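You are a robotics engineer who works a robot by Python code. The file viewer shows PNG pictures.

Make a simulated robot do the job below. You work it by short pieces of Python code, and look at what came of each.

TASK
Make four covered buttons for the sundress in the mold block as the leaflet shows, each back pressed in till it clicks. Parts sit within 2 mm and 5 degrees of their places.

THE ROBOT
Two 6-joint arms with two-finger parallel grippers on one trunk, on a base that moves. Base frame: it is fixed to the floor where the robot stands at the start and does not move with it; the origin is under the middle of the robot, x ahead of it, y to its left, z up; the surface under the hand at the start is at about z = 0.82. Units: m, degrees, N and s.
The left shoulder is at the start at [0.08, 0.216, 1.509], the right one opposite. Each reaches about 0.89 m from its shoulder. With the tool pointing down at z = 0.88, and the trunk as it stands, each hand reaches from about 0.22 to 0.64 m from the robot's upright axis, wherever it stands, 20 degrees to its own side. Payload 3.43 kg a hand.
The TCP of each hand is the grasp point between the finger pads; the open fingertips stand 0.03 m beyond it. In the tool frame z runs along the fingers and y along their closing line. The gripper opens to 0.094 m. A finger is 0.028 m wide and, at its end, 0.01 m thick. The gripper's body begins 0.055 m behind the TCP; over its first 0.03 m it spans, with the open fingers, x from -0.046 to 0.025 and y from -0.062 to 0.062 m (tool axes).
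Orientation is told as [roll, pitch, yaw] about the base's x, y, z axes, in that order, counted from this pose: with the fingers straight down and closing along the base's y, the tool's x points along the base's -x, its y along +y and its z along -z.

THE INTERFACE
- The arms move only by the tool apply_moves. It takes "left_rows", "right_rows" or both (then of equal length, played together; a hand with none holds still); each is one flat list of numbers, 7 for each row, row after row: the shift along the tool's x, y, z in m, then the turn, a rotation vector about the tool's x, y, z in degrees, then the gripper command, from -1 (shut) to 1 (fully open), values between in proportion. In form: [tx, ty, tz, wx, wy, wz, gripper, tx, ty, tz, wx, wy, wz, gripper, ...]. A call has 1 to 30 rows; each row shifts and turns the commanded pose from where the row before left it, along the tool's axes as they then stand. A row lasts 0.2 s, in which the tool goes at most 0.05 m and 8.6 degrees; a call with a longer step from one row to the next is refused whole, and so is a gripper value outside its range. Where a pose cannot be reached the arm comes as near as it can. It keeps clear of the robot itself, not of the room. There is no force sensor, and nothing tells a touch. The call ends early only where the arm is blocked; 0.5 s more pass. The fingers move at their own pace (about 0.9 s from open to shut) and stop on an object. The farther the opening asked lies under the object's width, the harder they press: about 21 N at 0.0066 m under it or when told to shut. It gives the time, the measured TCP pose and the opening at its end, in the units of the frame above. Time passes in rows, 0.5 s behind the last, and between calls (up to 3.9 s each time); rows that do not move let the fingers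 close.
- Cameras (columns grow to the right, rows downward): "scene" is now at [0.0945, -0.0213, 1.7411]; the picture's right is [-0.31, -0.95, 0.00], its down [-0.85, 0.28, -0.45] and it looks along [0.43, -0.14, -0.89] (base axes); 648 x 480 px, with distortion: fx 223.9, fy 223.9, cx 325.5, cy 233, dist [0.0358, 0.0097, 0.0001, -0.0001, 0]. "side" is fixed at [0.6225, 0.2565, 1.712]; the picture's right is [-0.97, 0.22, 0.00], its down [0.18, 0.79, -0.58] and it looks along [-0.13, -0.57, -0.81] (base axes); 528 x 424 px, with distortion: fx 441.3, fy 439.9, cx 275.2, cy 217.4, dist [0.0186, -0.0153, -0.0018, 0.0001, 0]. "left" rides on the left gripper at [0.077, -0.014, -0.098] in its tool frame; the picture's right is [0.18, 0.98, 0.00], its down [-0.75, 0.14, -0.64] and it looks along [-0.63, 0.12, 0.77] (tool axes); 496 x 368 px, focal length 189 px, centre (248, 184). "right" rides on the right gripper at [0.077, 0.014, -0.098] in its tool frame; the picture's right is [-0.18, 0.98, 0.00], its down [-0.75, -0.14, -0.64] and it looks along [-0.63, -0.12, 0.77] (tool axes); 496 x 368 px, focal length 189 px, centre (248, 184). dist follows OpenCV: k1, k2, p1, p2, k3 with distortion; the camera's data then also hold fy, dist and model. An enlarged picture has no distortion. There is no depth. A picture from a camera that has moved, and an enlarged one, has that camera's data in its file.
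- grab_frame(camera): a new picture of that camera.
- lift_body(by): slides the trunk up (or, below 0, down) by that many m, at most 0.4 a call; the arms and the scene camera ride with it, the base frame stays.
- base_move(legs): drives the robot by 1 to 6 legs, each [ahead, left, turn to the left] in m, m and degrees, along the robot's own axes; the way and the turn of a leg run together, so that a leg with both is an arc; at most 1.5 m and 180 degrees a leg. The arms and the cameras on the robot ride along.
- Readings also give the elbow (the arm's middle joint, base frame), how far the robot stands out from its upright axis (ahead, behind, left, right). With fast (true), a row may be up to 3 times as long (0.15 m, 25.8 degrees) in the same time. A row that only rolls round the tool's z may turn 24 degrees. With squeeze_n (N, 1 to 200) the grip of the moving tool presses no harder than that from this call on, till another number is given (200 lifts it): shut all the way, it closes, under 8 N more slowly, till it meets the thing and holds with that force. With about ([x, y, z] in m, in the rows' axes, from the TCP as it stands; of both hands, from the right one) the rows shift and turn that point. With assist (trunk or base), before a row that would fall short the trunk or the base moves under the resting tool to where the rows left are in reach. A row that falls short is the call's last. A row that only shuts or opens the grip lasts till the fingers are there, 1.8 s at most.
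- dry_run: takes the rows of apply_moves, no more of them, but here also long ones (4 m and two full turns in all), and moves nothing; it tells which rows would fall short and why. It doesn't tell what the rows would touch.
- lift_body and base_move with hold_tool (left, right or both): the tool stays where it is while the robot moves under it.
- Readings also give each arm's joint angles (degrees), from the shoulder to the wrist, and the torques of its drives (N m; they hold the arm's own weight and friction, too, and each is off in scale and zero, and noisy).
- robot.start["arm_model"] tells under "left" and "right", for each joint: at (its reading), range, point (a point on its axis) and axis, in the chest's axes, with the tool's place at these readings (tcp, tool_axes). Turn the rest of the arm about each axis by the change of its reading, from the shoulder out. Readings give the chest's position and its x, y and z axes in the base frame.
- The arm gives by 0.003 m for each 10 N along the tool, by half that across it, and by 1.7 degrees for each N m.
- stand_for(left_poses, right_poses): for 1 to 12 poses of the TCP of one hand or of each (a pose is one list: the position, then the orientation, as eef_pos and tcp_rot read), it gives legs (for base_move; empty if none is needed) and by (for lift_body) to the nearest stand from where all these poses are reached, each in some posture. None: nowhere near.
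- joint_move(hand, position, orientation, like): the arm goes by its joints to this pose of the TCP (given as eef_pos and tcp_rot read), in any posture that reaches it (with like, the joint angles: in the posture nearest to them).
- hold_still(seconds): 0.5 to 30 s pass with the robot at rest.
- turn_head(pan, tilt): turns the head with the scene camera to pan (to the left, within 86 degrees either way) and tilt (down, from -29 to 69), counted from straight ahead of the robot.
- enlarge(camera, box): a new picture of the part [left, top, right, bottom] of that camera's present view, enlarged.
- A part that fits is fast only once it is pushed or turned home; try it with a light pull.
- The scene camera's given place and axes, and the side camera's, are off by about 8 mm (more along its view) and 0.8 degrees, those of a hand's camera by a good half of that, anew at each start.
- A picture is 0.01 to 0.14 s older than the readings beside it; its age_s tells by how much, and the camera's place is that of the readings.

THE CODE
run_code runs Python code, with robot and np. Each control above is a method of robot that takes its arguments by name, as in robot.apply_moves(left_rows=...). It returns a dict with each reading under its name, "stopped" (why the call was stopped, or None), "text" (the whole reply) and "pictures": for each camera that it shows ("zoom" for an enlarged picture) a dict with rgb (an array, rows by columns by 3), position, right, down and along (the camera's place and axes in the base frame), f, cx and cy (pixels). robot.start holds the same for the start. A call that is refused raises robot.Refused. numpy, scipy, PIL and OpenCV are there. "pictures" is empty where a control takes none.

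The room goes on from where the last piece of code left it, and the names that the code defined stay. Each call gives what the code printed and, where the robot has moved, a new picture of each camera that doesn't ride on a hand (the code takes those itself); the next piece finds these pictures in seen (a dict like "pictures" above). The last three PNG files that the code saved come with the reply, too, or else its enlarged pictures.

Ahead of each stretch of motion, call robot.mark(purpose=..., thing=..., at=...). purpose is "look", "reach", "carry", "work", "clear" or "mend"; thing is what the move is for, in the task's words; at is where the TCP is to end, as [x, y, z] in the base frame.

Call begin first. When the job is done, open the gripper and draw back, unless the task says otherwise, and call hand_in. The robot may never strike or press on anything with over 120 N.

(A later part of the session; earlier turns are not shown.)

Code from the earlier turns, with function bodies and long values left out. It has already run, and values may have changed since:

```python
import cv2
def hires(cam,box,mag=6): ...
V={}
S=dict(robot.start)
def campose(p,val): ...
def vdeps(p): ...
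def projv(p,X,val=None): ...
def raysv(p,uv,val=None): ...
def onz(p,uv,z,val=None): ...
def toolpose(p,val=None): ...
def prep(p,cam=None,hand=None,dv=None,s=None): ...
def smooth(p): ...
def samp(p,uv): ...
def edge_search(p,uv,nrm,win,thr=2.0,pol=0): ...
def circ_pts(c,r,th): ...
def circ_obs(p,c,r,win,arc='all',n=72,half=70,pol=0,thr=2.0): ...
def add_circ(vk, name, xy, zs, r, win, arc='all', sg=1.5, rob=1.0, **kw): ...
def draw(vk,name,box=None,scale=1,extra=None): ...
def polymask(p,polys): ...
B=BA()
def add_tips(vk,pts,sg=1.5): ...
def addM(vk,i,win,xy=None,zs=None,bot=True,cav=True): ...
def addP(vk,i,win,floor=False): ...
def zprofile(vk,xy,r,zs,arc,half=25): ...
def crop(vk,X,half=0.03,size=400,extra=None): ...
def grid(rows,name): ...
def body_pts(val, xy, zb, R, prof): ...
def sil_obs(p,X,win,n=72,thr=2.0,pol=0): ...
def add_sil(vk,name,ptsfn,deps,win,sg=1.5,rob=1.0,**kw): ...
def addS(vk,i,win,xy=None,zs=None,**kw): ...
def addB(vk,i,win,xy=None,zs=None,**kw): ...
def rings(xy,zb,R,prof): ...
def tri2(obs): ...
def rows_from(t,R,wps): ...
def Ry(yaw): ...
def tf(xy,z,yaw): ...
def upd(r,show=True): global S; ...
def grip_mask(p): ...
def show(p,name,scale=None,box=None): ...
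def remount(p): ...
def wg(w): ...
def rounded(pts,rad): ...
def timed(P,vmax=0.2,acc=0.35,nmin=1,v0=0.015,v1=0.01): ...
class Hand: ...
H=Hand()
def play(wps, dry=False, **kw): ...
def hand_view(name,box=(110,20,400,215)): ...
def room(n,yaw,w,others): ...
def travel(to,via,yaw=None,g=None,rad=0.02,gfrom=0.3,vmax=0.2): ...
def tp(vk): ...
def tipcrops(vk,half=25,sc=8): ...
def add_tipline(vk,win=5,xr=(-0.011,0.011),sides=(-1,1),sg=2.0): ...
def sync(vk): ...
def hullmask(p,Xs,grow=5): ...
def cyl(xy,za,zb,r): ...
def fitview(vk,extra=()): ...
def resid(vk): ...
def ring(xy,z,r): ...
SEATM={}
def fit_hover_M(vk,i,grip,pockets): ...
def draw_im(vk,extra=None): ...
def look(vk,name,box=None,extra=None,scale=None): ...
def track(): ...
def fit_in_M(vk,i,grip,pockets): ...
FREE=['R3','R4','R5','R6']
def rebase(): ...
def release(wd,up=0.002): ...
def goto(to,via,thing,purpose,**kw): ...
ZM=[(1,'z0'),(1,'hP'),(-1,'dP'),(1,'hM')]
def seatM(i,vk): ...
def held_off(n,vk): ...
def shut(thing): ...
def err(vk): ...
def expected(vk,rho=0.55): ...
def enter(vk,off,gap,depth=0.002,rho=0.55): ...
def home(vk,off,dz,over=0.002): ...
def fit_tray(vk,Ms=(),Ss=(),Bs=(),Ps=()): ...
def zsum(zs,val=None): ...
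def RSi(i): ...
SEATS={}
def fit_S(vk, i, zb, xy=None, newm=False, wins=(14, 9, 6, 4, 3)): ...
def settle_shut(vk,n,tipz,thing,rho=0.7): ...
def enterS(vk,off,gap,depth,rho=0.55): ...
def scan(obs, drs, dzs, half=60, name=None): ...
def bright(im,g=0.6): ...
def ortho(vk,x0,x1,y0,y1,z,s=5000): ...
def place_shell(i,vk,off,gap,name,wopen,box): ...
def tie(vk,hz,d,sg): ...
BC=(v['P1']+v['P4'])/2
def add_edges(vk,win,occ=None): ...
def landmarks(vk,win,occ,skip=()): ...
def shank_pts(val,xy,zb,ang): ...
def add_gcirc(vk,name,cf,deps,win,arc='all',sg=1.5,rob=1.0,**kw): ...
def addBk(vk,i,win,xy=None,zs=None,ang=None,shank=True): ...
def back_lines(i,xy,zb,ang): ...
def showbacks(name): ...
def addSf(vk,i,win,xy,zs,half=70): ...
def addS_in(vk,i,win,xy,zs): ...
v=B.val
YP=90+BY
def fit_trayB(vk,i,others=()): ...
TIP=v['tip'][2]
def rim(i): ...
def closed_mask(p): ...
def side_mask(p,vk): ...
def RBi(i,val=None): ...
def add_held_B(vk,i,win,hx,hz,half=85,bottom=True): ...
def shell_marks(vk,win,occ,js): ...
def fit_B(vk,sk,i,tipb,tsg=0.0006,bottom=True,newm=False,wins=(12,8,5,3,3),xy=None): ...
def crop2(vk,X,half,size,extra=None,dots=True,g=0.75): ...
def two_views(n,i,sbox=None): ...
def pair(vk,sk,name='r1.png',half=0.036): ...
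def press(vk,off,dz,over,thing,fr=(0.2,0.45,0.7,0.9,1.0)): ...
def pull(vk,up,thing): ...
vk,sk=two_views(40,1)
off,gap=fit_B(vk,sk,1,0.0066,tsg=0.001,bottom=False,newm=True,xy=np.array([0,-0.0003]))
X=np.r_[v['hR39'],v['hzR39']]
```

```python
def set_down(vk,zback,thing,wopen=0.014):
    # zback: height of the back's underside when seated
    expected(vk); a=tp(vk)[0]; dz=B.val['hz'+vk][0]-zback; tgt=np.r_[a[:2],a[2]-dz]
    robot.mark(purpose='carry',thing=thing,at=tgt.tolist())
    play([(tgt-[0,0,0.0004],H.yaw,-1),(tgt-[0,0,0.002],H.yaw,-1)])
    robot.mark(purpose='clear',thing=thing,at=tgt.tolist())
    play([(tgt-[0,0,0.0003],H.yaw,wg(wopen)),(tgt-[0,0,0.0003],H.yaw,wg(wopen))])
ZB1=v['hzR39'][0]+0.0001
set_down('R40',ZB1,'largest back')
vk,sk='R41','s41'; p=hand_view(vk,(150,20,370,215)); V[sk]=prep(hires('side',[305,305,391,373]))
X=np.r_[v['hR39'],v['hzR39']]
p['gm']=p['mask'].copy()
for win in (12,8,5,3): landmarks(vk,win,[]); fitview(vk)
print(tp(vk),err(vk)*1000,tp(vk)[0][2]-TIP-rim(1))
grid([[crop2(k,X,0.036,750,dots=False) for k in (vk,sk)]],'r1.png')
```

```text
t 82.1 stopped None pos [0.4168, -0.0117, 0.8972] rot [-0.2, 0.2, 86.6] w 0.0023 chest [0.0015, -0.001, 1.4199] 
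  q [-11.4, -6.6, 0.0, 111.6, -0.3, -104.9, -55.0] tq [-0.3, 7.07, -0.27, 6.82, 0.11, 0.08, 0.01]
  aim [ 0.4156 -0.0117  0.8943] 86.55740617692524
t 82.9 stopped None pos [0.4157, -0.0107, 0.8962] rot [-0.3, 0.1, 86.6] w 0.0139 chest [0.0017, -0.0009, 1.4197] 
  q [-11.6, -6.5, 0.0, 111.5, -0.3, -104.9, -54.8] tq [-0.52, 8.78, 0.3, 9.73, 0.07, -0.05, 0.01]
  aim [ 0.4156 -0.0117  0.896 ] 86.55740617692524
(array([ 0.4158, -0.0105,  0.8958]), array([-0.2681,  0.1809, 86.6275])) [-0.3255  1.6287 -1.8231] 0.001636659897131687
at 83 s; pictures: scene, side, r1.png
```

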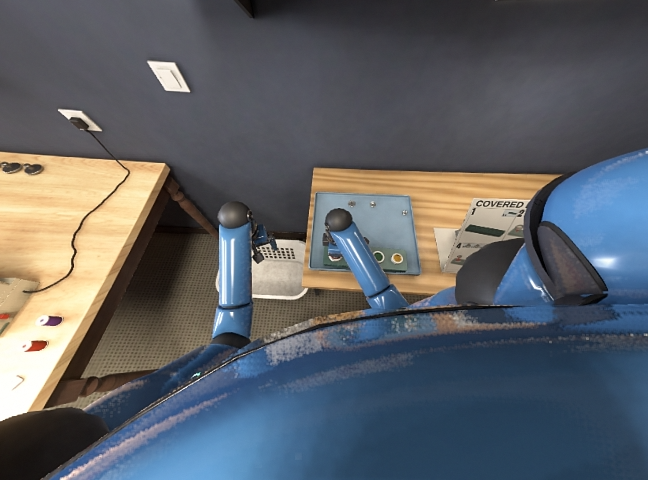

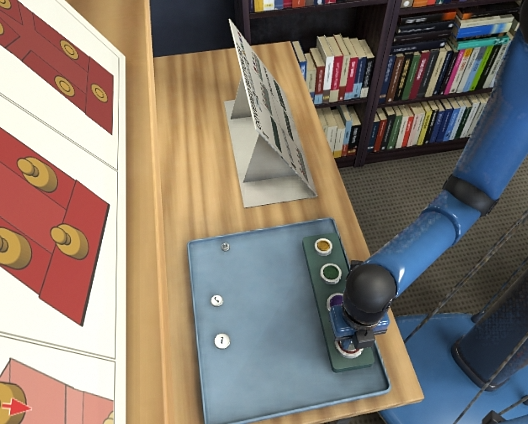

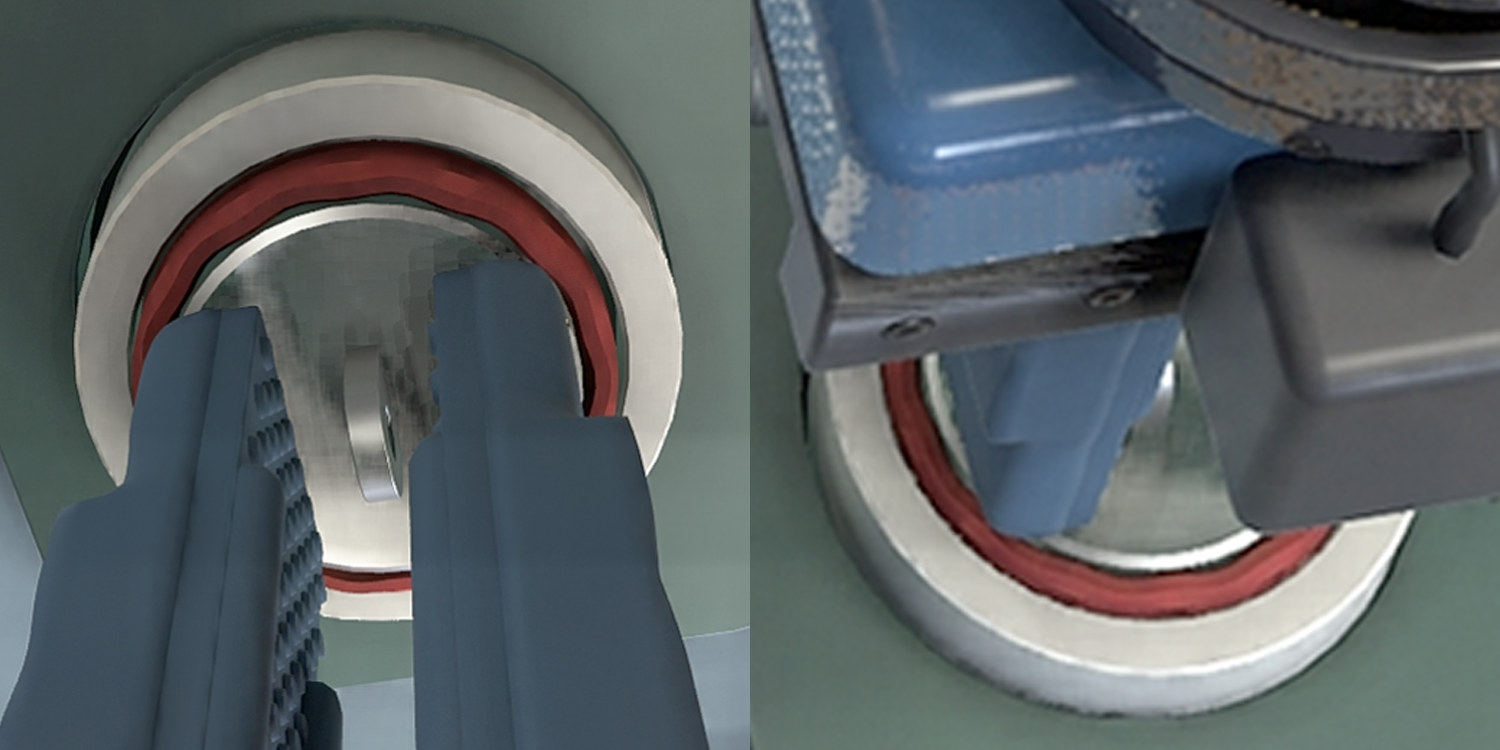

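```python
def redness(p,i):
    im=cv2.GaussianBlur(p['rgb'].astype(np.float32),(0,0),0.8); return im
def rim_shift(A,Bv,i,c,z,rr=(-0.0042,-0.0004),half=60,rng=(0.0012,0.0012,0.0035),verbose=True):
    # texture of the shell's near rim in views A, looked for in views Bv under a 3-D shift
    R=0.023-0.003*(i-1); data=[]
    for ka,kb in zip(A,Bv):
        pa,pb=V[ka],V[kb]; t,_=campose(pa,B.val); a0=np.arctan2(t[1]-c[1],t[0]-c[0]); th=a0+np.radians(np.linspace(-half,half,120))
        X=np.vstack([circ_pts(np.r_[c,z],R+d,th) for d in np.linspace(rr[0]+0.0009,rr[1]-0.0006,12)])
        ua=projv(pa,X); ub=projv(pb,X); ok=np.ones(len(X),bool)
        for p,u in((pa,ua),(pb,ub)):
            if p.get('gm') is not None: ok&=~cv2.dilate(p['gm'].astype(np.uint8),np.ones((9,9),np.uint8))[u[:,1].astype(int),u[:,0].astype(int)].astype(bool)
        X=X[ok]; Ia=samp(pa,projv(pa,X)[None])[0]; Ia=Ia-Ia.mean(0); data.append((pb,X,Ia/np.linalg.norm(Ia)))
    def score(d):
        s=0
        for pb,X,Ia in data:
            Ib=samp(pb,projv(pb,X+d)[None])[0]; Ib=Ib-Ib.mean(0); s+=(Ia*Ib).sum()/np.linalg.norm(Ib)
        return s/len(data)
    best=max(((score(np.array(d)),d) for d in [(x,y,zz) for x in np.arange(-rng[0],rng[0]+1e-9,0.0003) for y in np.arange(-rng[1],rng[1]+1e-9,0.0003) for zz in np.arange(-0.0012,rng[2],0.0003)]))
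    from scipy.optimize import minimize
    r=minimize(lambda d:-score(d/1000),np.array(best[1])*1000,method='Nelder-Mead',options=dict(initial_simplex=np.array(best[1])*1000+np.vstack([np.zeros(3),np.eye(3)*0.15]),xatol=0.01,fatol=1e-5))
    if verbose: print(A,'->',Bv,'shell shift mm',r.x,'match',round(-r.fun,3),[len(d[1]) for d in data])
    return r.x/1000
side_mask(V['s41'],'R41'); c=v[SEATS[1][0]]
rim_shift(('R38','s38'),('R39','s39'),1,c,rim(1)-0.0003)
rim_shift(('R39','s39'),('R40','s40'),1,c,rim(1)-0.0003); print('back shift',np.r_[v['hR40']-v['hR39'],v['hzR40']-v['hzR39']]*1000)
rim_shift(('R39','s39'),('R41','s41'),1,c,rim(1)-0.0003);
```

```text
('R38', 's38') -> ('R39', 's39') shell shift mm [ 0.1082  0.4559 -0.6832] match 0.892 [1440, 978]
('R39', 's39') -> ('R40', 's40') shell shift mm [0.1132 0.2093 1.2308] match 0.992 [1440, 967]
back shift [0.1237 0.2133 1.1851]
('R39', 's39') -> ('R41', 's41') shell shift mm [0.1649 0.67   0.2908] match 0.954 [1211, 280]
at 83 s; pictures: none, as the robot has not moved
```

```python
B.add('F1',v['hR39']+[0.0001,0.0006],0.002);B.add('zF1',v['hzR39'][0],0.002);B.add('aF1',np.radians(YP),0.2)
B.add('G1',v['hR39']+[0.0001,0.0006],0.002);B.add('zG1',zsum(SEATS[1][1]),0.002)
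p=V['R41']; l,t=150,20
q=(np.array([(170,320),(258,305),(275,360),(325,600),(345,750),(0,750),(60,505),(125,480)]),np.array([(433,268),(540,258),(575,310),(590,412),(630,415),(710,750),(408,750),(408,455),(433,430)]))
X=np.r_[v['hR39'],v['hzR39']]; c=projv(p,X); tc,Rcm=campose(p,v); sc=750/(2*p['f']/((X-tc)@Rcm[:,2])*0.036)
old=p['gm'].copy(); polymask(p,[(a-375)/sc+c for a in q]); y0=int((700-375)/sc+c[1]); p['mask'][y0:]|=old[y0:]; p['gm']=p['mask'].copy()
for win in (5,4,3,2.5):
    p['mask']=p['gm']; addBk('R41',1,win,xy='F1',zs=[(1,'zF1')],ang='aF1'); addS_in('R41',1,win,'G1',[(1,'zG1')])
    V['s41']['mask']=V['s41']['gm']; addBk('s41',1,2.5,xy='F1',zs=[(1,'zF1')],ang='aF1',shank=False)
    B.solve(free=['F1','zF1','aF1','G1','zG1'],keys=[k for k in B.terms if k[0] in('R41','s41')],iters=4)
print(resid('R41'),resid('s41'))
print('back',v['F1']*1000,(v['zF1']-zsum(ZM))*1000,np.degrees(v['aF1']),B.sd['zF1']*1000,'shell',v['G1']*1000,(v['zG1']-zsum(ZM))*1000,B.sd['zG1']*1000)
grid([[crop2(k,X,0.03,750) for k in ('R41','s41')]],'r1.png')
```

```text
{'M1o': (38, 0.53), 'M2o': (36, 0.37), 'B1n': (19, 0.16), 'B1s': (32, 0.74), 'B1f': (5, 0.02)} {'B1n': (7, 0.09)}
Traceback (most recent call last):
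  File "code66", line 13, in <module>
    print('back',v['F1']*1000,(v['zF1']-zsum(ZM))*1000,np.degrees(v['aF1']),B.sd['zF1']*1000,'shell',v['G1']*1000,(v['zG1']-zsum(ZM))*1000,B.sd['zG1']*1000)
                                                                                                                                           ~~~~^^^^^^^
KeyError: 'zG1'
at 83 s; pictures: none, as the robot has not moved
```

```python
def hullmask(p,Xs,grow=5):
    m=np.zeros(p['rgb'].shape[:2],np.uint8); t,R=campose(p,B.val)
    for X in Xs:
        if ((X-t)@R[:,2]).min()<0.02: continue
        cv2.fillPoly(m,[cv2.convexHull(projv(p,X).astype(np.int32))],1)
    return cv2.dilate(m,np.ones((2*grow+1,2*grow+1),np.uint8))>0
for k in ['R39','R41']:
    for win in (5,3): landmarks(k,win,[cyl(v['F1'],v['zF1'][0],v['zF1'][0]+0.004,0.0195)]); B.solve(iters=2)
    print(k,resid(k),tp(k))
print('back over mold top: pressed',(v['hzR39']-zsum(ZM))*1000,'released',(v['zF1']-zsum(ZM))*1000)
rebase(); z0=v['z0'][0]; TIP=v['tip'][2]
goto(np.r_[v['B2'],z0+0.0078+TIP],(z0+0.088,z0+0.070),'second back','reach',yaw=float(np.degrees(v['aB2'][0])),rad=0.012)
p=hand_view('R42',(120,20,420,225))
fit_trayB('R42',2,[3])
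look('R42','r1.png',scale=0.6)
V['sd9']=prep(hires('side',[300,230,385,375])); V['sc9']=prep(hires('scene',[300,230,400,280]),dv='dsc9')
X=np.r_[v['F1'],v['zF1']]
grid([[crop2(k,X,0.036,750,dots=False,g=1) for k in ('sd9','sc9')]],'r2.png')
```

```text
R39 {'M1o': (50, 0.31), 'M2o': (37, 0.25), 'tie': (1, 0.94), 'mid': (1, 0.18), 'B1n': (51, 0.33), 'e_fars': (42, 0.12), 'e_nears': (22, 0.14)} (array([ 0.4154, -0.0119,  0.8964]), array([-0.3319,  0.1301, 86.5564]))
R41 {'M1o': (47, 0.4), 'M2o': (36, 0.31), 'B1n': (19, 0.13), 'B1s': (32, 0.66), 'B1f': (5, 0.11), 'e_fars': (36, 0.31), 'e_nears': (21, 0.12)} (array([ 0.4158, -0.0105,  0.8959]), array([-0.2733,  0.1826, 86.6203]))
back over mold top: pressed [-0.6716] released [-0.3788]
t 85.5 stopped None pos [0.6627, -0.0804, 0.8669] rot [-0.1, -0.1, 77.1] w 0.0139 chest [0.0017, -0.001, 1.4198] 
  q [10.0, 28.3, 0.0, 60.0, 0.1, -88.1, -66.9] tq [-0.36, 21.35, -0.03, 9.84, 0.06, -0.2, 0.09]
  aim [ 0.663  -0.0812  0.8661] 77.1992741358
{'B2n': (13, 0.22), 'B2s': (46, 1.46), 'B3n': (13, 0.17), 'B3f': (10, 0.64), 'B3s': (8, 0.28), 'tl-1': (19, 0.64)}
tool [ 0.6622 -0.0813  0.866 ] [-0.1023 -0.0971 77.1503] err [-1.4598 -0.2086 -1.1336] tip over floor 7.539498924805654 offset [0.7717 0.1618]
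at 85 s; pictures: scene, side, r1.png, r2.png
```

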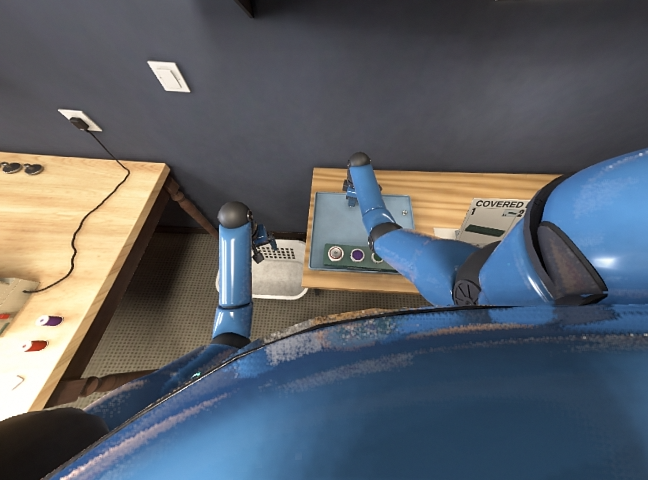

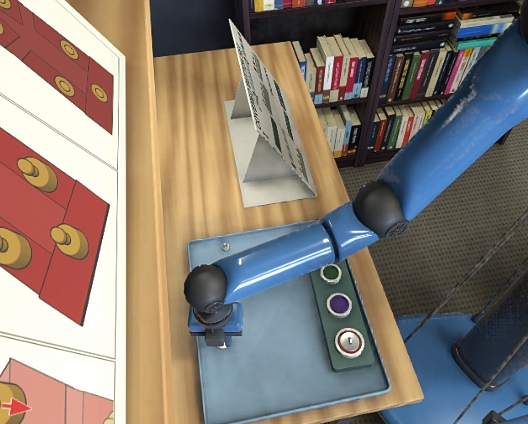

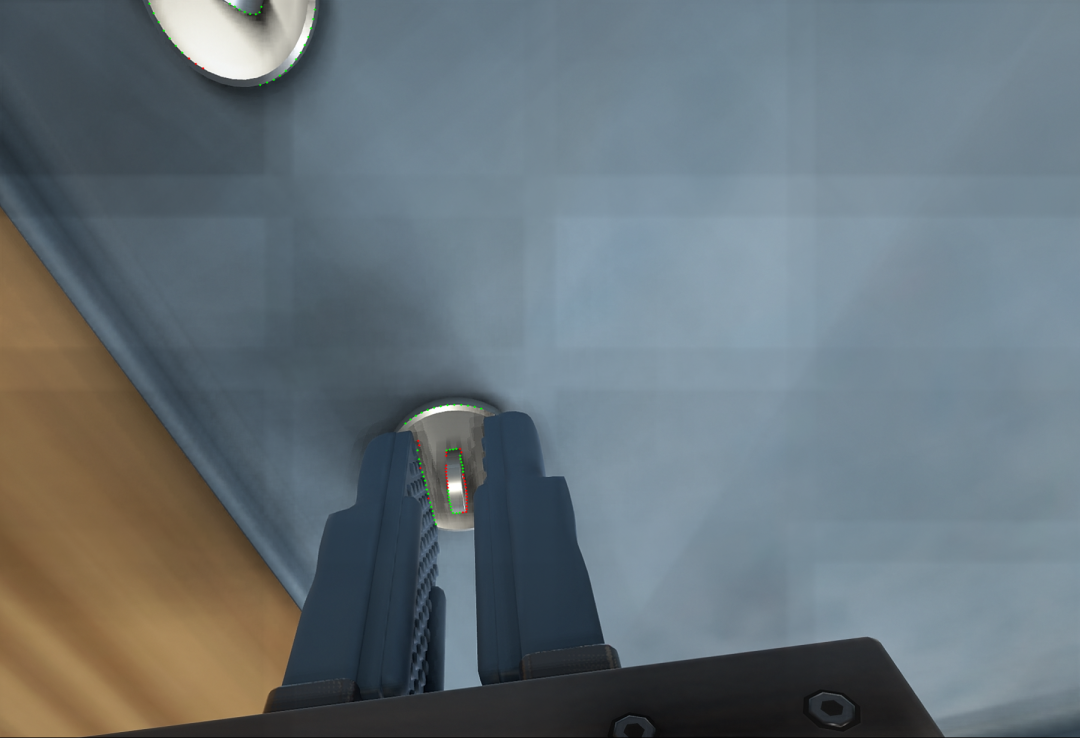

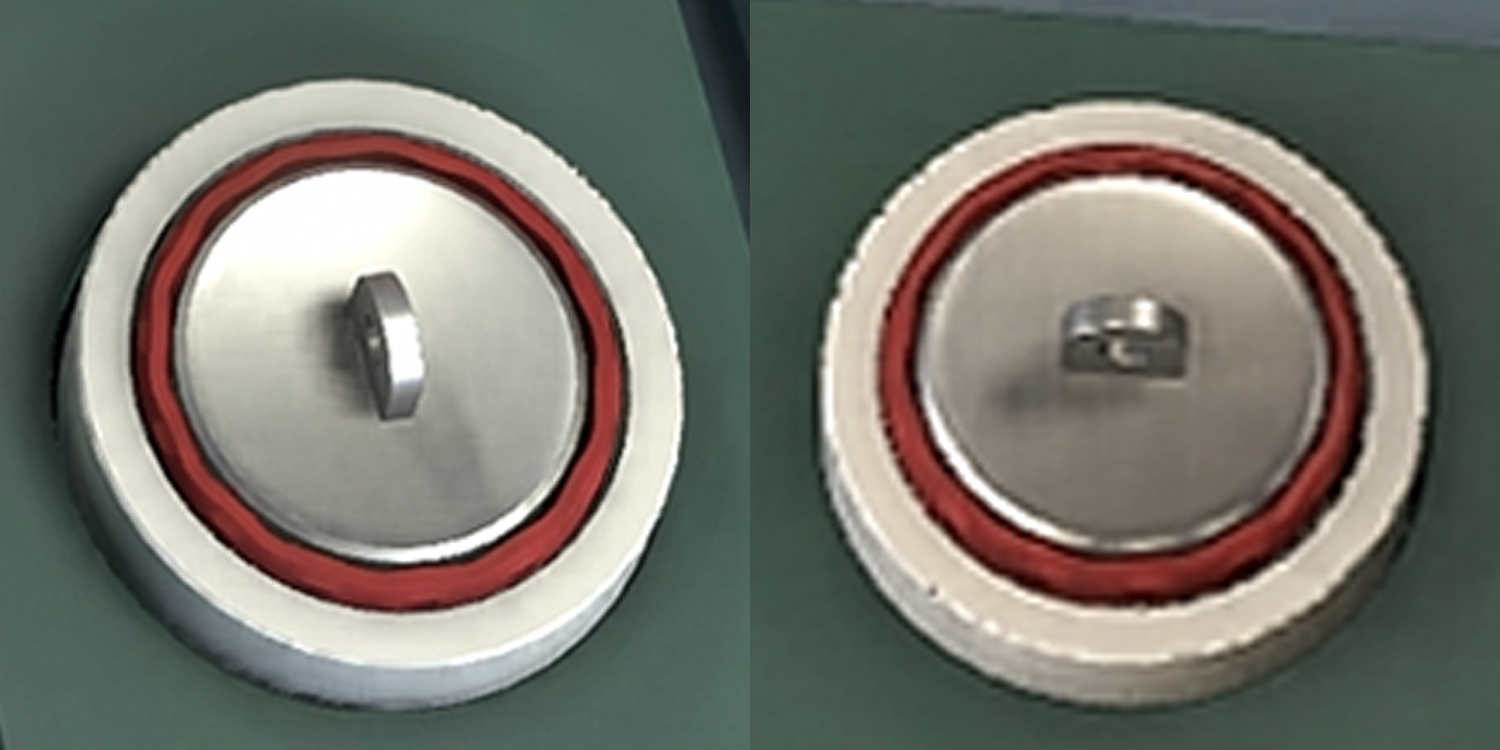

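```python
def fit_done(views,i,tag=''):
    F,zF,aF,G,zG,m=[f'{a}{i}{tag}' for a in('F','zF','aF','G','zG','mF')]
    if F not in v: B.add(F,v[f'P{i}'],0.002);B.add(zF,zsum(ZM)-0.0005,0.002);B.add(aF,np.radians(YP),0.2);B.add(G,v[f'P{i}'],0.002);B.add(zG,zsum(ZM)-0.0053,0.002)
    if m not in v: B.add(m,v[SEATM[i][0]],0.0006)
    for win in (4,3,2.5,2.5):
        for k in views:
            p=V[k]; p.setdefault('gm',np.zeros(p['rgb'].shape[:2],bool)); p['mask']=p['gm']
            addBk(k,i,win,xy=F,zs=[(1,zF)],ang=aF); addS_in(k,i,win,G,[(1,zG)])
            p['mask']=p['gm']|hullmask(p,[body_pts(v,v[G],v[zG][0],RSi(i),'pS')],2); add_circ(k,f'M{i}o',m,ZM,f'roM{i}',win+1,pol=-1); p['mask']=p['gm']; add_edges(k,win+1)
        B.solve(free=[F,zF,aF,G,zG,m]+[V[k]['dv'] for k in views if V[k].get('dv')],keys=[k for k in B.terms if k[0] in views],iters=4)
    print(i,'mold in pocket',(v[m]-v[f'P{i}'])*1000,'shell in mold',(v[G]-v[m])*1000,'depth',(v[zG]-zsum(ZM))*1000,'back in shell',(v[F]-v[G])*1000,'back z',(v[zF]-zsum(ZM))*1000,'angle to block',np.degrees(v[aF])-YP)
    SEATM[i]=(m,ZM); SEATS[i]=(G,[(1,zG)])
V['sc9']['piv']=np.r_[BC,0.85]; B.sig['dsc9'][:]=[0.003]*3+[0.002]*3
for win in (6,4,3):
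    for j in (1,2,3): add_circ('sc9',f'M{j}o',SEATM[j][0],ZM,f'roM{j}',win,pol=-1)
    add_edges('sc9',win); fitview('sc9')
fit_done(['sd9','sc9'],1); print(resid('sc9'),resid('sd9'))
settle_shut('R42','B2',0.0080,'second back')
assert 0.0005<S['right_gripper_width']<0.005
rebase(); grip=0.0079+TIP; zt=z0+grip+0.048
goto(np.r_[v[SEATS[2][0]],rim(2)+grip+0.003],(zt-0.010,zt),'second back','carry',rad=0.012,yaw=YP)
vk,sk=two_views(43,2); FREE.append(vk)
off,gap=fit_B(vk,sk,2,0.0079,tsg=0.0008); pair(vk,sk,half=0.032)
```

```text
1 mold in pocket [-0.5015  0.1172] shell in mold [0.2221 0.1308] depth [-4.4558] back in shell [0.2822 0.2101] back z [-0.2107] angle to block [1.3921]
{'M1o': (72, 0.09), 'M2o': (72, 0.1), 'M3o': (42, 0.22), 'e_fars': (62, 0.35), 'e_nearv': (87, 0.26), 'e_lts': (18, 0.39), 'B1n': (28, 0.04), 'B1f': (28, 0.15), 'B1s': (47, 0.24), 'S1': (32, 0.14)} {'B1n': (28, 0.12), 'B1f': (28, 0.2), 'B1s': (46, 0.3), 'S1': (32, 0.43), 'M1o': (72, 0.13), 'e_farv': (70, 0.09), 'e_nears': (6, 1.68), 'e_ltv': (20, 0.2)}
t 86.2 stopped None pos [0.663, -0.0804, 0.8667] rot [-0.1, -0.1, 77.1] w 0.0023 chest [0.0019, -0.001, 1.4198] 
  q [10.0, 28.3, 0.0, 59.9, 0.1, -88.1, -66.9] tq [-0.51, 21.95, -0.05, 10.02, 0.03, -0.13, 0.09]
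  aim [ 0.6624 -0.0813  0.866 ] 77.1992741358
t 88.9 stopped None pos [0.4109, -0.0943, 0.9048] rot [0.0, -0.1, 86.1] w 0.0022 chest [0.0021, -0.0009, 1.4198] 
  q [2.9, -12.5, 0.0, 118.5, 0.1, -106.1, -68.9] tq [-0.94, 5.48, 0.46, 9.88, -0.06, 0.01, 0.07]
  aim [ 0.4106 -0.0935  0.9052] 86.55740617692524
R43 {'M1o': (7, 0.15), 'M2o': (50, 0.16), 'M3o': (43, 0.16), 'e_fars': (43, 0.07), 'e_nears': (25, 0.36), 'tie': (1, 0.81), 'mid': (1, 0.18), 'B2n': (27, 0.63), 'B2b': (33, 0.58)}
s43 {'B2n': (41, 0.46), 'M1o': (24, 0.29), 'M2o': (42, 0.15), 'e_farv': (27, 0.14), 'B2b': (13, 0.54)}
tool [ 0.4111 -0.0931  0.9048] [ 0.1255  0.0136 86.2137] err [-0.1634  0.3523 -1.363 ]
rel tool mm [0.2164 0.5868] tip over back bottom 8.706819594876624 sd [0.1139 0.1012] [0.3974]
to shell mm [-0.7653 -1.0217] bottom over rim mm 1.7481615528319727 bottom over mold top 5.424572380308135
at 89 s; pictures: scene, side, r1.png
```

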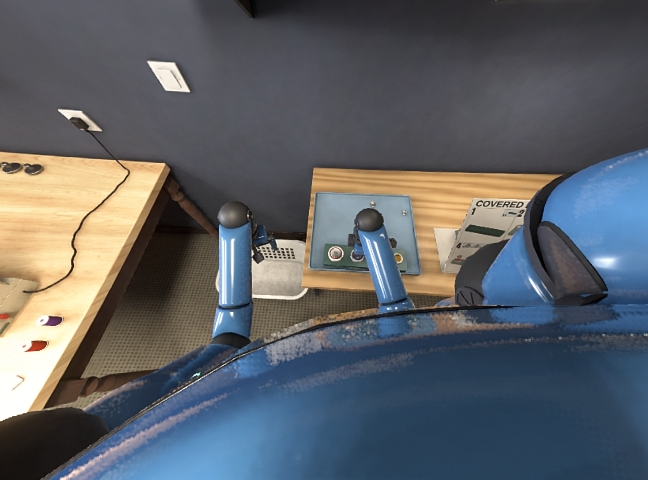

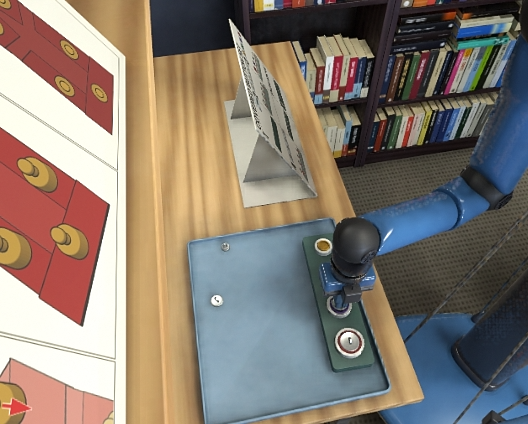

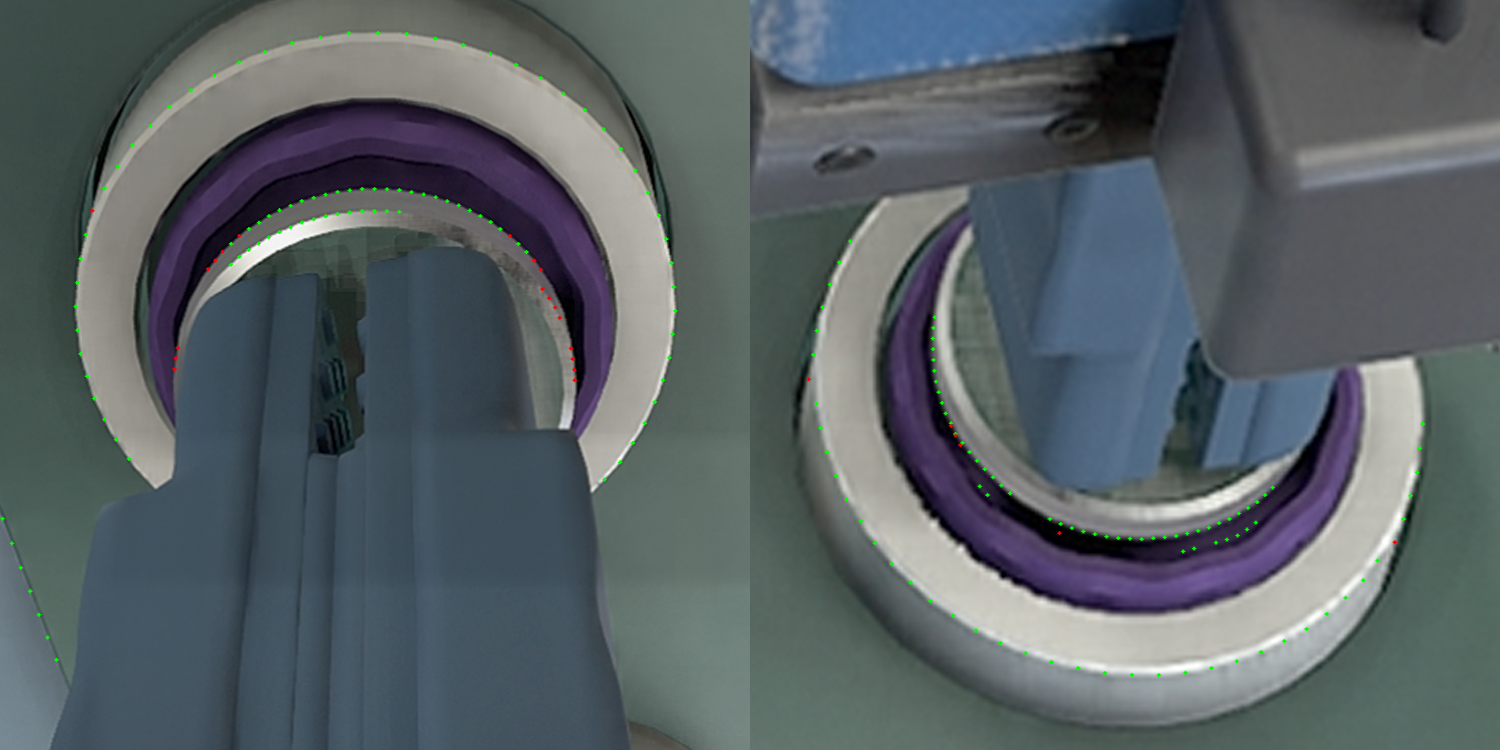

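```python
lib8=r'''
def arc_score(p,c,r,half=55):
    t,_=campose(p,B.val); a0=np.arctan2(t[1]-c[1],t[0]-c[0]); th=a0+np.radians(np.linspace(-half,half,31))
    u0=projv(p,circ_pts(c,r,th)); d=projv(p,circ_pts(c,r+1e-4,th))-u0; d/=np.linalg.norm(d,axis=1)[:,None]
    ok=~p['gm'][u0[:,1].astype(int),u0[:,0].astype(int)]
    I=samp(p,np.stack([u0-0.8*d,u0+0.8*d])).mean(2); g=np.clip(I[0]-I[1],-5,20)
    return (g*ok).sum()/31
def fit_B(vk,sk,i,tipb,tsg=0.0006,bottom=True,newm=False,xy=None,zr=0.0016,xr=0.0016):
    p=V[vk]; v=B.val; hx,hz='h'+vk,'hz'+vk; t,R=toolpose(p); ex=[hx,hz]
    for k in [k for k in B.terms if k[0] in(vk,sk)]: B.terms.pop(k)
    if newm:
        B.add(f'm{i}{vk}',v[SEATM[i][0]],0.0005); SEATM[i]=(f'm{i}{vk}',ZM); ex.append(f'm{i}{vk}')
    for win in (12,8,5,3,3):
        landmarks(vk,win,[cyl(t[:2],t[2]-v['tip'][2]-tipb,t[2]-v['tip'][2]-tipb+0.004,RBi(i))]); fitview(vk,ex[2:])
    t,R=toolpose(p); side_mask(V[sk],vk); ks=[vk,sk]
    c0=np.r_[t[:2]+(0 if xy is None else xy),t[2]-v['tip'][2]-tipb]; axx=np.r_[R[:2,0],0]; ay=R[:2,1]; res=[]
    for dx in np.arange(-xr,xr+1e-9,0.0001):
        for dz in np.arange(-zr,zr+1e-9,0.0002):
            c=c0+dx*axx+[0,0,dz]; s=0
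            for k in ks:
                s+=arc_score(V[k],c+[0,0,v['bk'][2]-v['bk'][1]],RBi(i))
                if bottom: s+=arc_score(V[k],c+[0,0,v['bb'][1]],RBi(i))
            res.append((s,dx,dz))
    s,dx,dz=max(res); c=c0+dx*axx+[0,0,dz]; print('search',round(s,1),round(dx*1000,2),round(dz*1000,2))
    B.add(hx,c[:2],0.002); B.add(hz,c[2],0.003); tie(vk,hz,tipb,tsg)
    B.terms[(vk,'mid')]=([p['dv'],hx],lambda val: np.array([(val[hx]-toolpose(p,val)[0][:2])@ay*1000]),0.15,100.)
    for win in (3,2.5):
        for k in ks:
            V[k]['mask']=V[k]['gm']; add_held_B(k,i,win if k==vk else 1.5,hx,hz,half=60,bottom=bottom)
            if k==sk: landmarks(k,2.5,[cyl(v[hx],v[hz][0],v[hz][0]+0.004,RBi(i))])
        B.solve(free=[p['dv']]+ex,keys=[k for k in B.terms if k[0] in ks],iters=4)
    B.solve(iters=2)
    t,e=tp(vk); off=v[SEATS[i][0]]-v[hx]; gap=v[hz][0]-rim(i)
    for k in ks: print(k,resid(k))
    print('tool',t,e,'err',err(vk)*1000)
    print('rel tool mm',(v[hx]-t[:2])*1000,'tip over back bottom',(t[2]-v['tip'][2]-v[hz][0])*1000)
    print('to shell mm',off*1000,'bottom over rim mm',gap*1000,'bottom over mold top',(v[hz][0]-zsum(ZM))*1000); return off,gap
'''
exec(lib8)
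B.val['bb'][1]=-0.0003; B.mean['bb'][1]=-0.0003; B.sig['bb'][1]=0.0002
off,gap=fit_B('R43','s43',2,0.0079,tsg=0.0008); pair('R43','s43',half=0.032)
```

```text
search 56.7 0.1 0.8
R43 {'M1o': (7, 0.06), 'M2o': (50, 0.13), 'M3o': (43, 0.19), 'e_fars': (42, 0.08), 'e_nears': (25, 0.23), 'tie': (1, 0.88), 'mid': (1, 0.01), 'B2n': (20, 0.42), 'B2b': (33, 0.4)}
s43 {'B2n': (23, 0.07), 'B2b': (30, 0.19), 'M1o': (24, 0.25), 'M2o': (42, 0.17), 'e_farv': (27, 0.16)}
tool [ 0.4111 -0.0931  0.9049] [ 0.1157  0.012  86.2156] err [-0.1936  0.3173 -1.2946]
rel tool mm [-0.0221 -0.148 ] tip over back bottom 7.016053128439448
to shell mm [-0.488 -0.249] bottom over rim mm 3.582456980232518 bottom over mold top 7.251966564210344
at 89 s; pictures: r1.png
```

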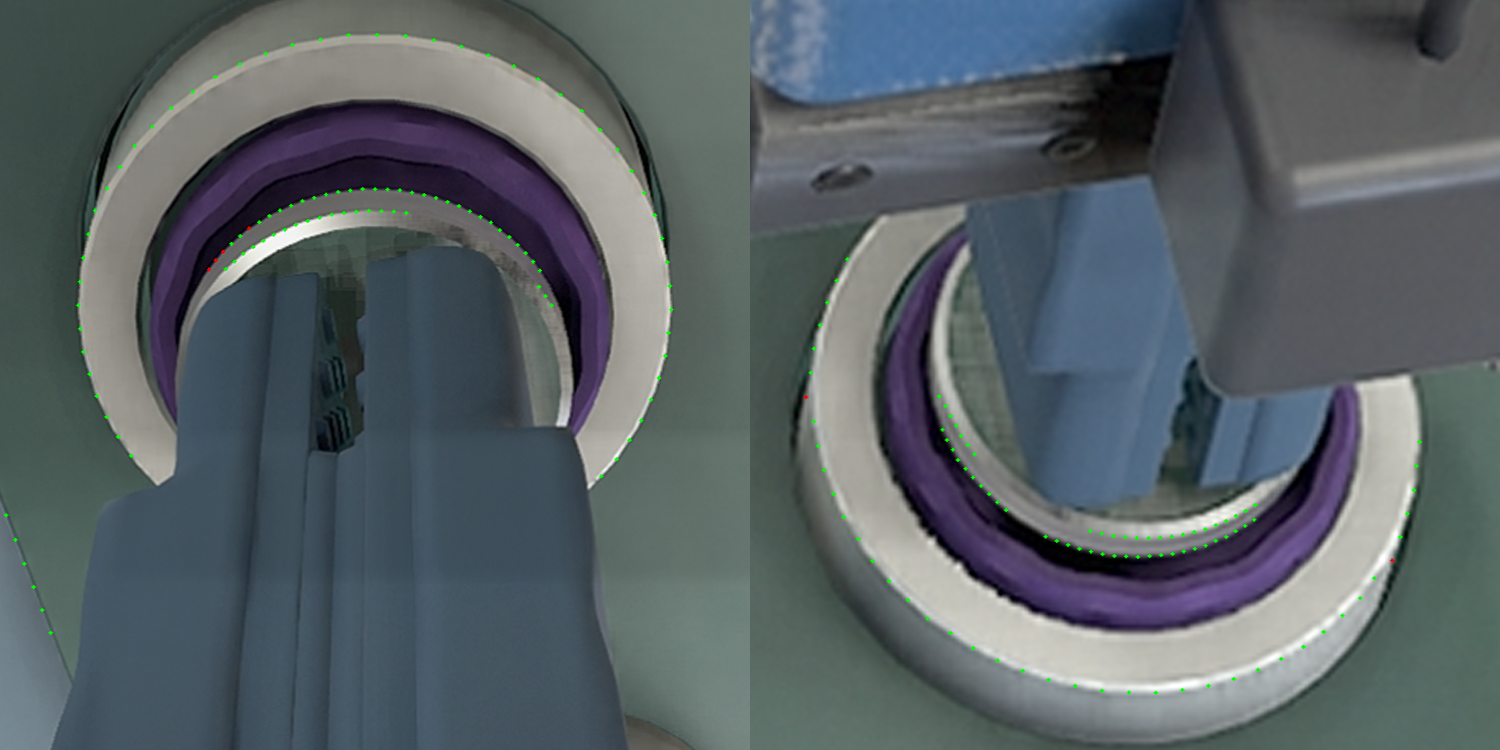

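```python
def held(vk): 
    t,_=tp(vk); return B.val['h'+vk]-t[:2], t[2]-B.val['tip'][2]-B.val['hz'+vk][0]
rel,tb=held('R43')
enterS('R43',off,gap,0.0022)
vk,sk=two_views(44,2)
off,gap=fit_B(vk,sk,2,tb,tsg=0.0003,bottom=False,newm=True,xy=rel,zr=0.0006,xr=0.0004)
if gap<-0.0012:
    press(vk,off*0.7,0.0044+gap,0.009,'second back')
    vk,sk=two_views(45,2)
    off,gap=fit_B(vk,sk,2,tb-0.001,tsg=0.002,bottom=False,newm=True,xy=rel,zr=0.0012,xr=0.0004)
pair(vk,sk,half=0.032)
```

```text
t 89.8 stopped None pos [0.4109, -0.0938, 0.8981] rot [0.0, -0.1, 86.1] w 0.0022 chest [0.0017, -0.001, 1.4198] 
  q [3.0, -12.7, 0.0, 117.7, 0.1, -105.2, -69.0] tq [-0.71, 6.11, 0.14, 9.95, 0.06, -0.04, 0.1]
  aim [ 0.4106 -0.0934  0.8991] 86.55740617692524
search 32.3 -0.0 0.0
R44 {'M2o': (48, 0.18), 'M3o': (43, 0.15), 'e_fars': (43, 0.12), 'e_nears': (23, 0.29), 'tie': (1, 0.01), 'mid': (1, 0.04), 'B2n': (30, 0.27)}
s44 {'B2n': (27, 0.06), 'M1o': (24, 0.22), 'M2o': (40, 0.21), 'e_farv': (28, 0.14)}
tool [ 0.41   -0.0937  0.8992] [ 0.1193 -0.0255 86.1889] err [-0.9966 -0.1622 -1.0578]
rel tool mm [-0.0462 -0.1213] tip over back bottom 7.008178557425193
to shell mm [0.5995 0.2806] bottom over rim mm -2.075045202194148 bottom over mold top 1.5976578803823527
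t 91.0 stopped None pos [0.4098, -0.0945, 0.8949] rot [-0.1, -0.1, 86.2] w 0.0027 chest [-0.0021, 0.0003, 1.4194] 
  q [3.0, -12.6, 0.0, 116.7, 0.0, -104.1, -68.9] tq [-0.86, 1.25, 0.08, 1.9, 0.31, 0.4, 0.03]
  aim [ 0.4104 -0.0935  0.8879] 86.55740617692524
search 27.2 -0.1 0.6
R45 {'M2o': (46, 0.16), 'M3o': (43, 0.18), 'e_fars': (42, 0.13), 'e_nears': (26, 0.12), 'tie': (1, 0.92), 'mid': (1, 0.02), 'B2n': (24, 0.18)}
s45 {'B2n': (22, 0.12), 'M1o': (24, 0.26), 'M2o': (37, 0.33), 'e_farv': (27, 0.13)}
tool [ 0.4106 -0.0931  0.8949] [-0.0734 -0.0643 86.1792] err [-0.7446  0.234   5.9349]
rel tool mm [ 0.0051 -0.2447] tip over back bottom 5.097735490261712
to shell mm [ 0.0096 -0.1505] bottom over rim mm -4.499239503175434 bottom over mold top -0.8214050870039014
at 91 s; pictures: scene, side, r1.png
```

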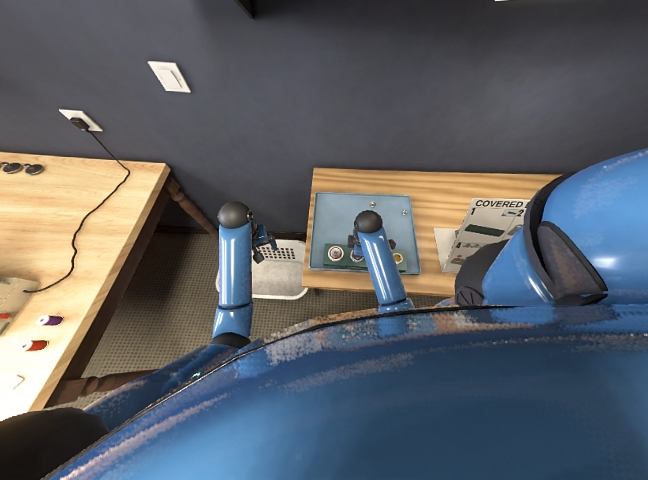

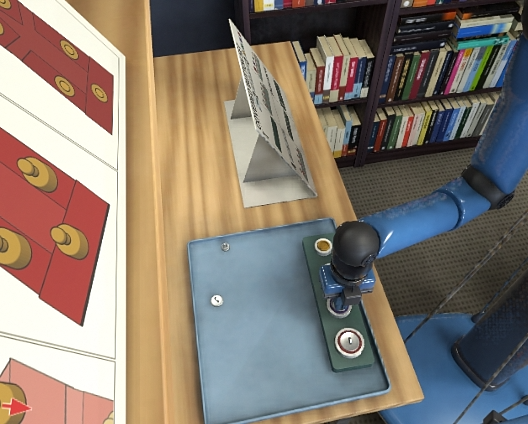

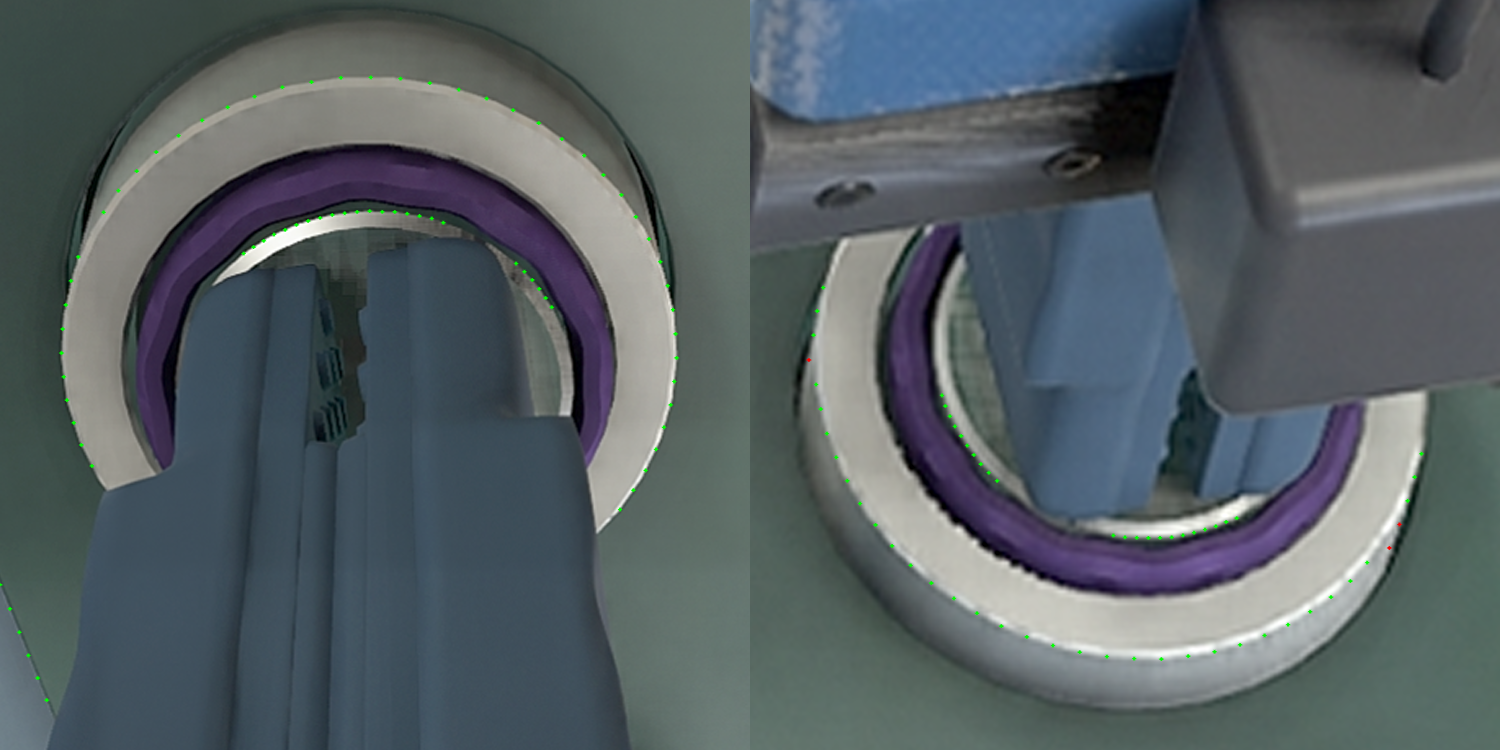

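```python
def check_pull(n,i,thing):
    a,sa=f'R{n}',f's{n}'; rel,tb=held(a)
    pull(a,0.0022,thing)
    vk,sk=two_views(n+1,i)
    fit_B(vk,sk,i,tb,tsg=0.0005,bottom=False,newm=True,xy=rel,zr=0.0008,xr=0.0003)
    db=np.r_[v['h'+vk]-v['h'+a],v['hz'+vk]-v['hz'+a]]; print('back shift',db*1000)
    ds=rim_shift((a,sa),(vk,sk),i,v['h'+a],rim(i)-0.0005)
    X=np.r_[v['h'+a],v['hz'+a]]; hf=0.038-0.003*i
    grid([[crop2(k,X,hf,600,dots=False) for k in ks] for ks in [(a,sa),(vk,sk)]],'r1.png')
    return db,ds
db,ds=check_pull(45,2,'second back')
```

```text
t 91.9 stopped None pos [0.4108, -0.0927, 0.8973] rot [0.1, 0.0, 86.1] w 0.0021 chest [0.0012, -0.0, 1.4191] 
  q [2.9, -12.6, 0.0, 117.2, 0.1, -104.7, -68.9] tq [-0.51, 6.33, 0.23, 9.61, 0.06, -0.09, 0.02]
  aim [ 0.4106 -0.0934  0.8971] 86.55740617692524
search 24.5 0.0 0.2
R46 {'M2o': (48, 0.14), 'M3o': (43, 0.16), 'e_fars': (42, 0.12), 'e_nears': (23, 0.1), 'tie': (1, 0.56), 'mid': (1, 0.05), 'B2n': (23, 0.31)}
s46 {'B2n': (19, 0.17), 'M1o': (24, 0.22), 'M2o': (37, 0.1), 'e_farv': (26, 0.14)}
tool [ 0.411 -0.093  0.896] [ 0.1514 -0.0109 86.1944] err [-0.3005  0.3907 -2.1339]
rel tool mm [-0.0763 -0.3246] tip over back bottom 4.541908735750666
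to shell mm [-0.3576 -0.2293] bottom over rim mm -2.816313997609732 bottom over mold top 0.8558535356703034
back shift [0.369  0.0768 1.6846]
('R45', 's45') -> ('R46', 's46') shell shift mm [0.3372 0.091  1.6913] match 0.977 [1120, 555]
at 92 s; pictures: scene, side, r1.png
```

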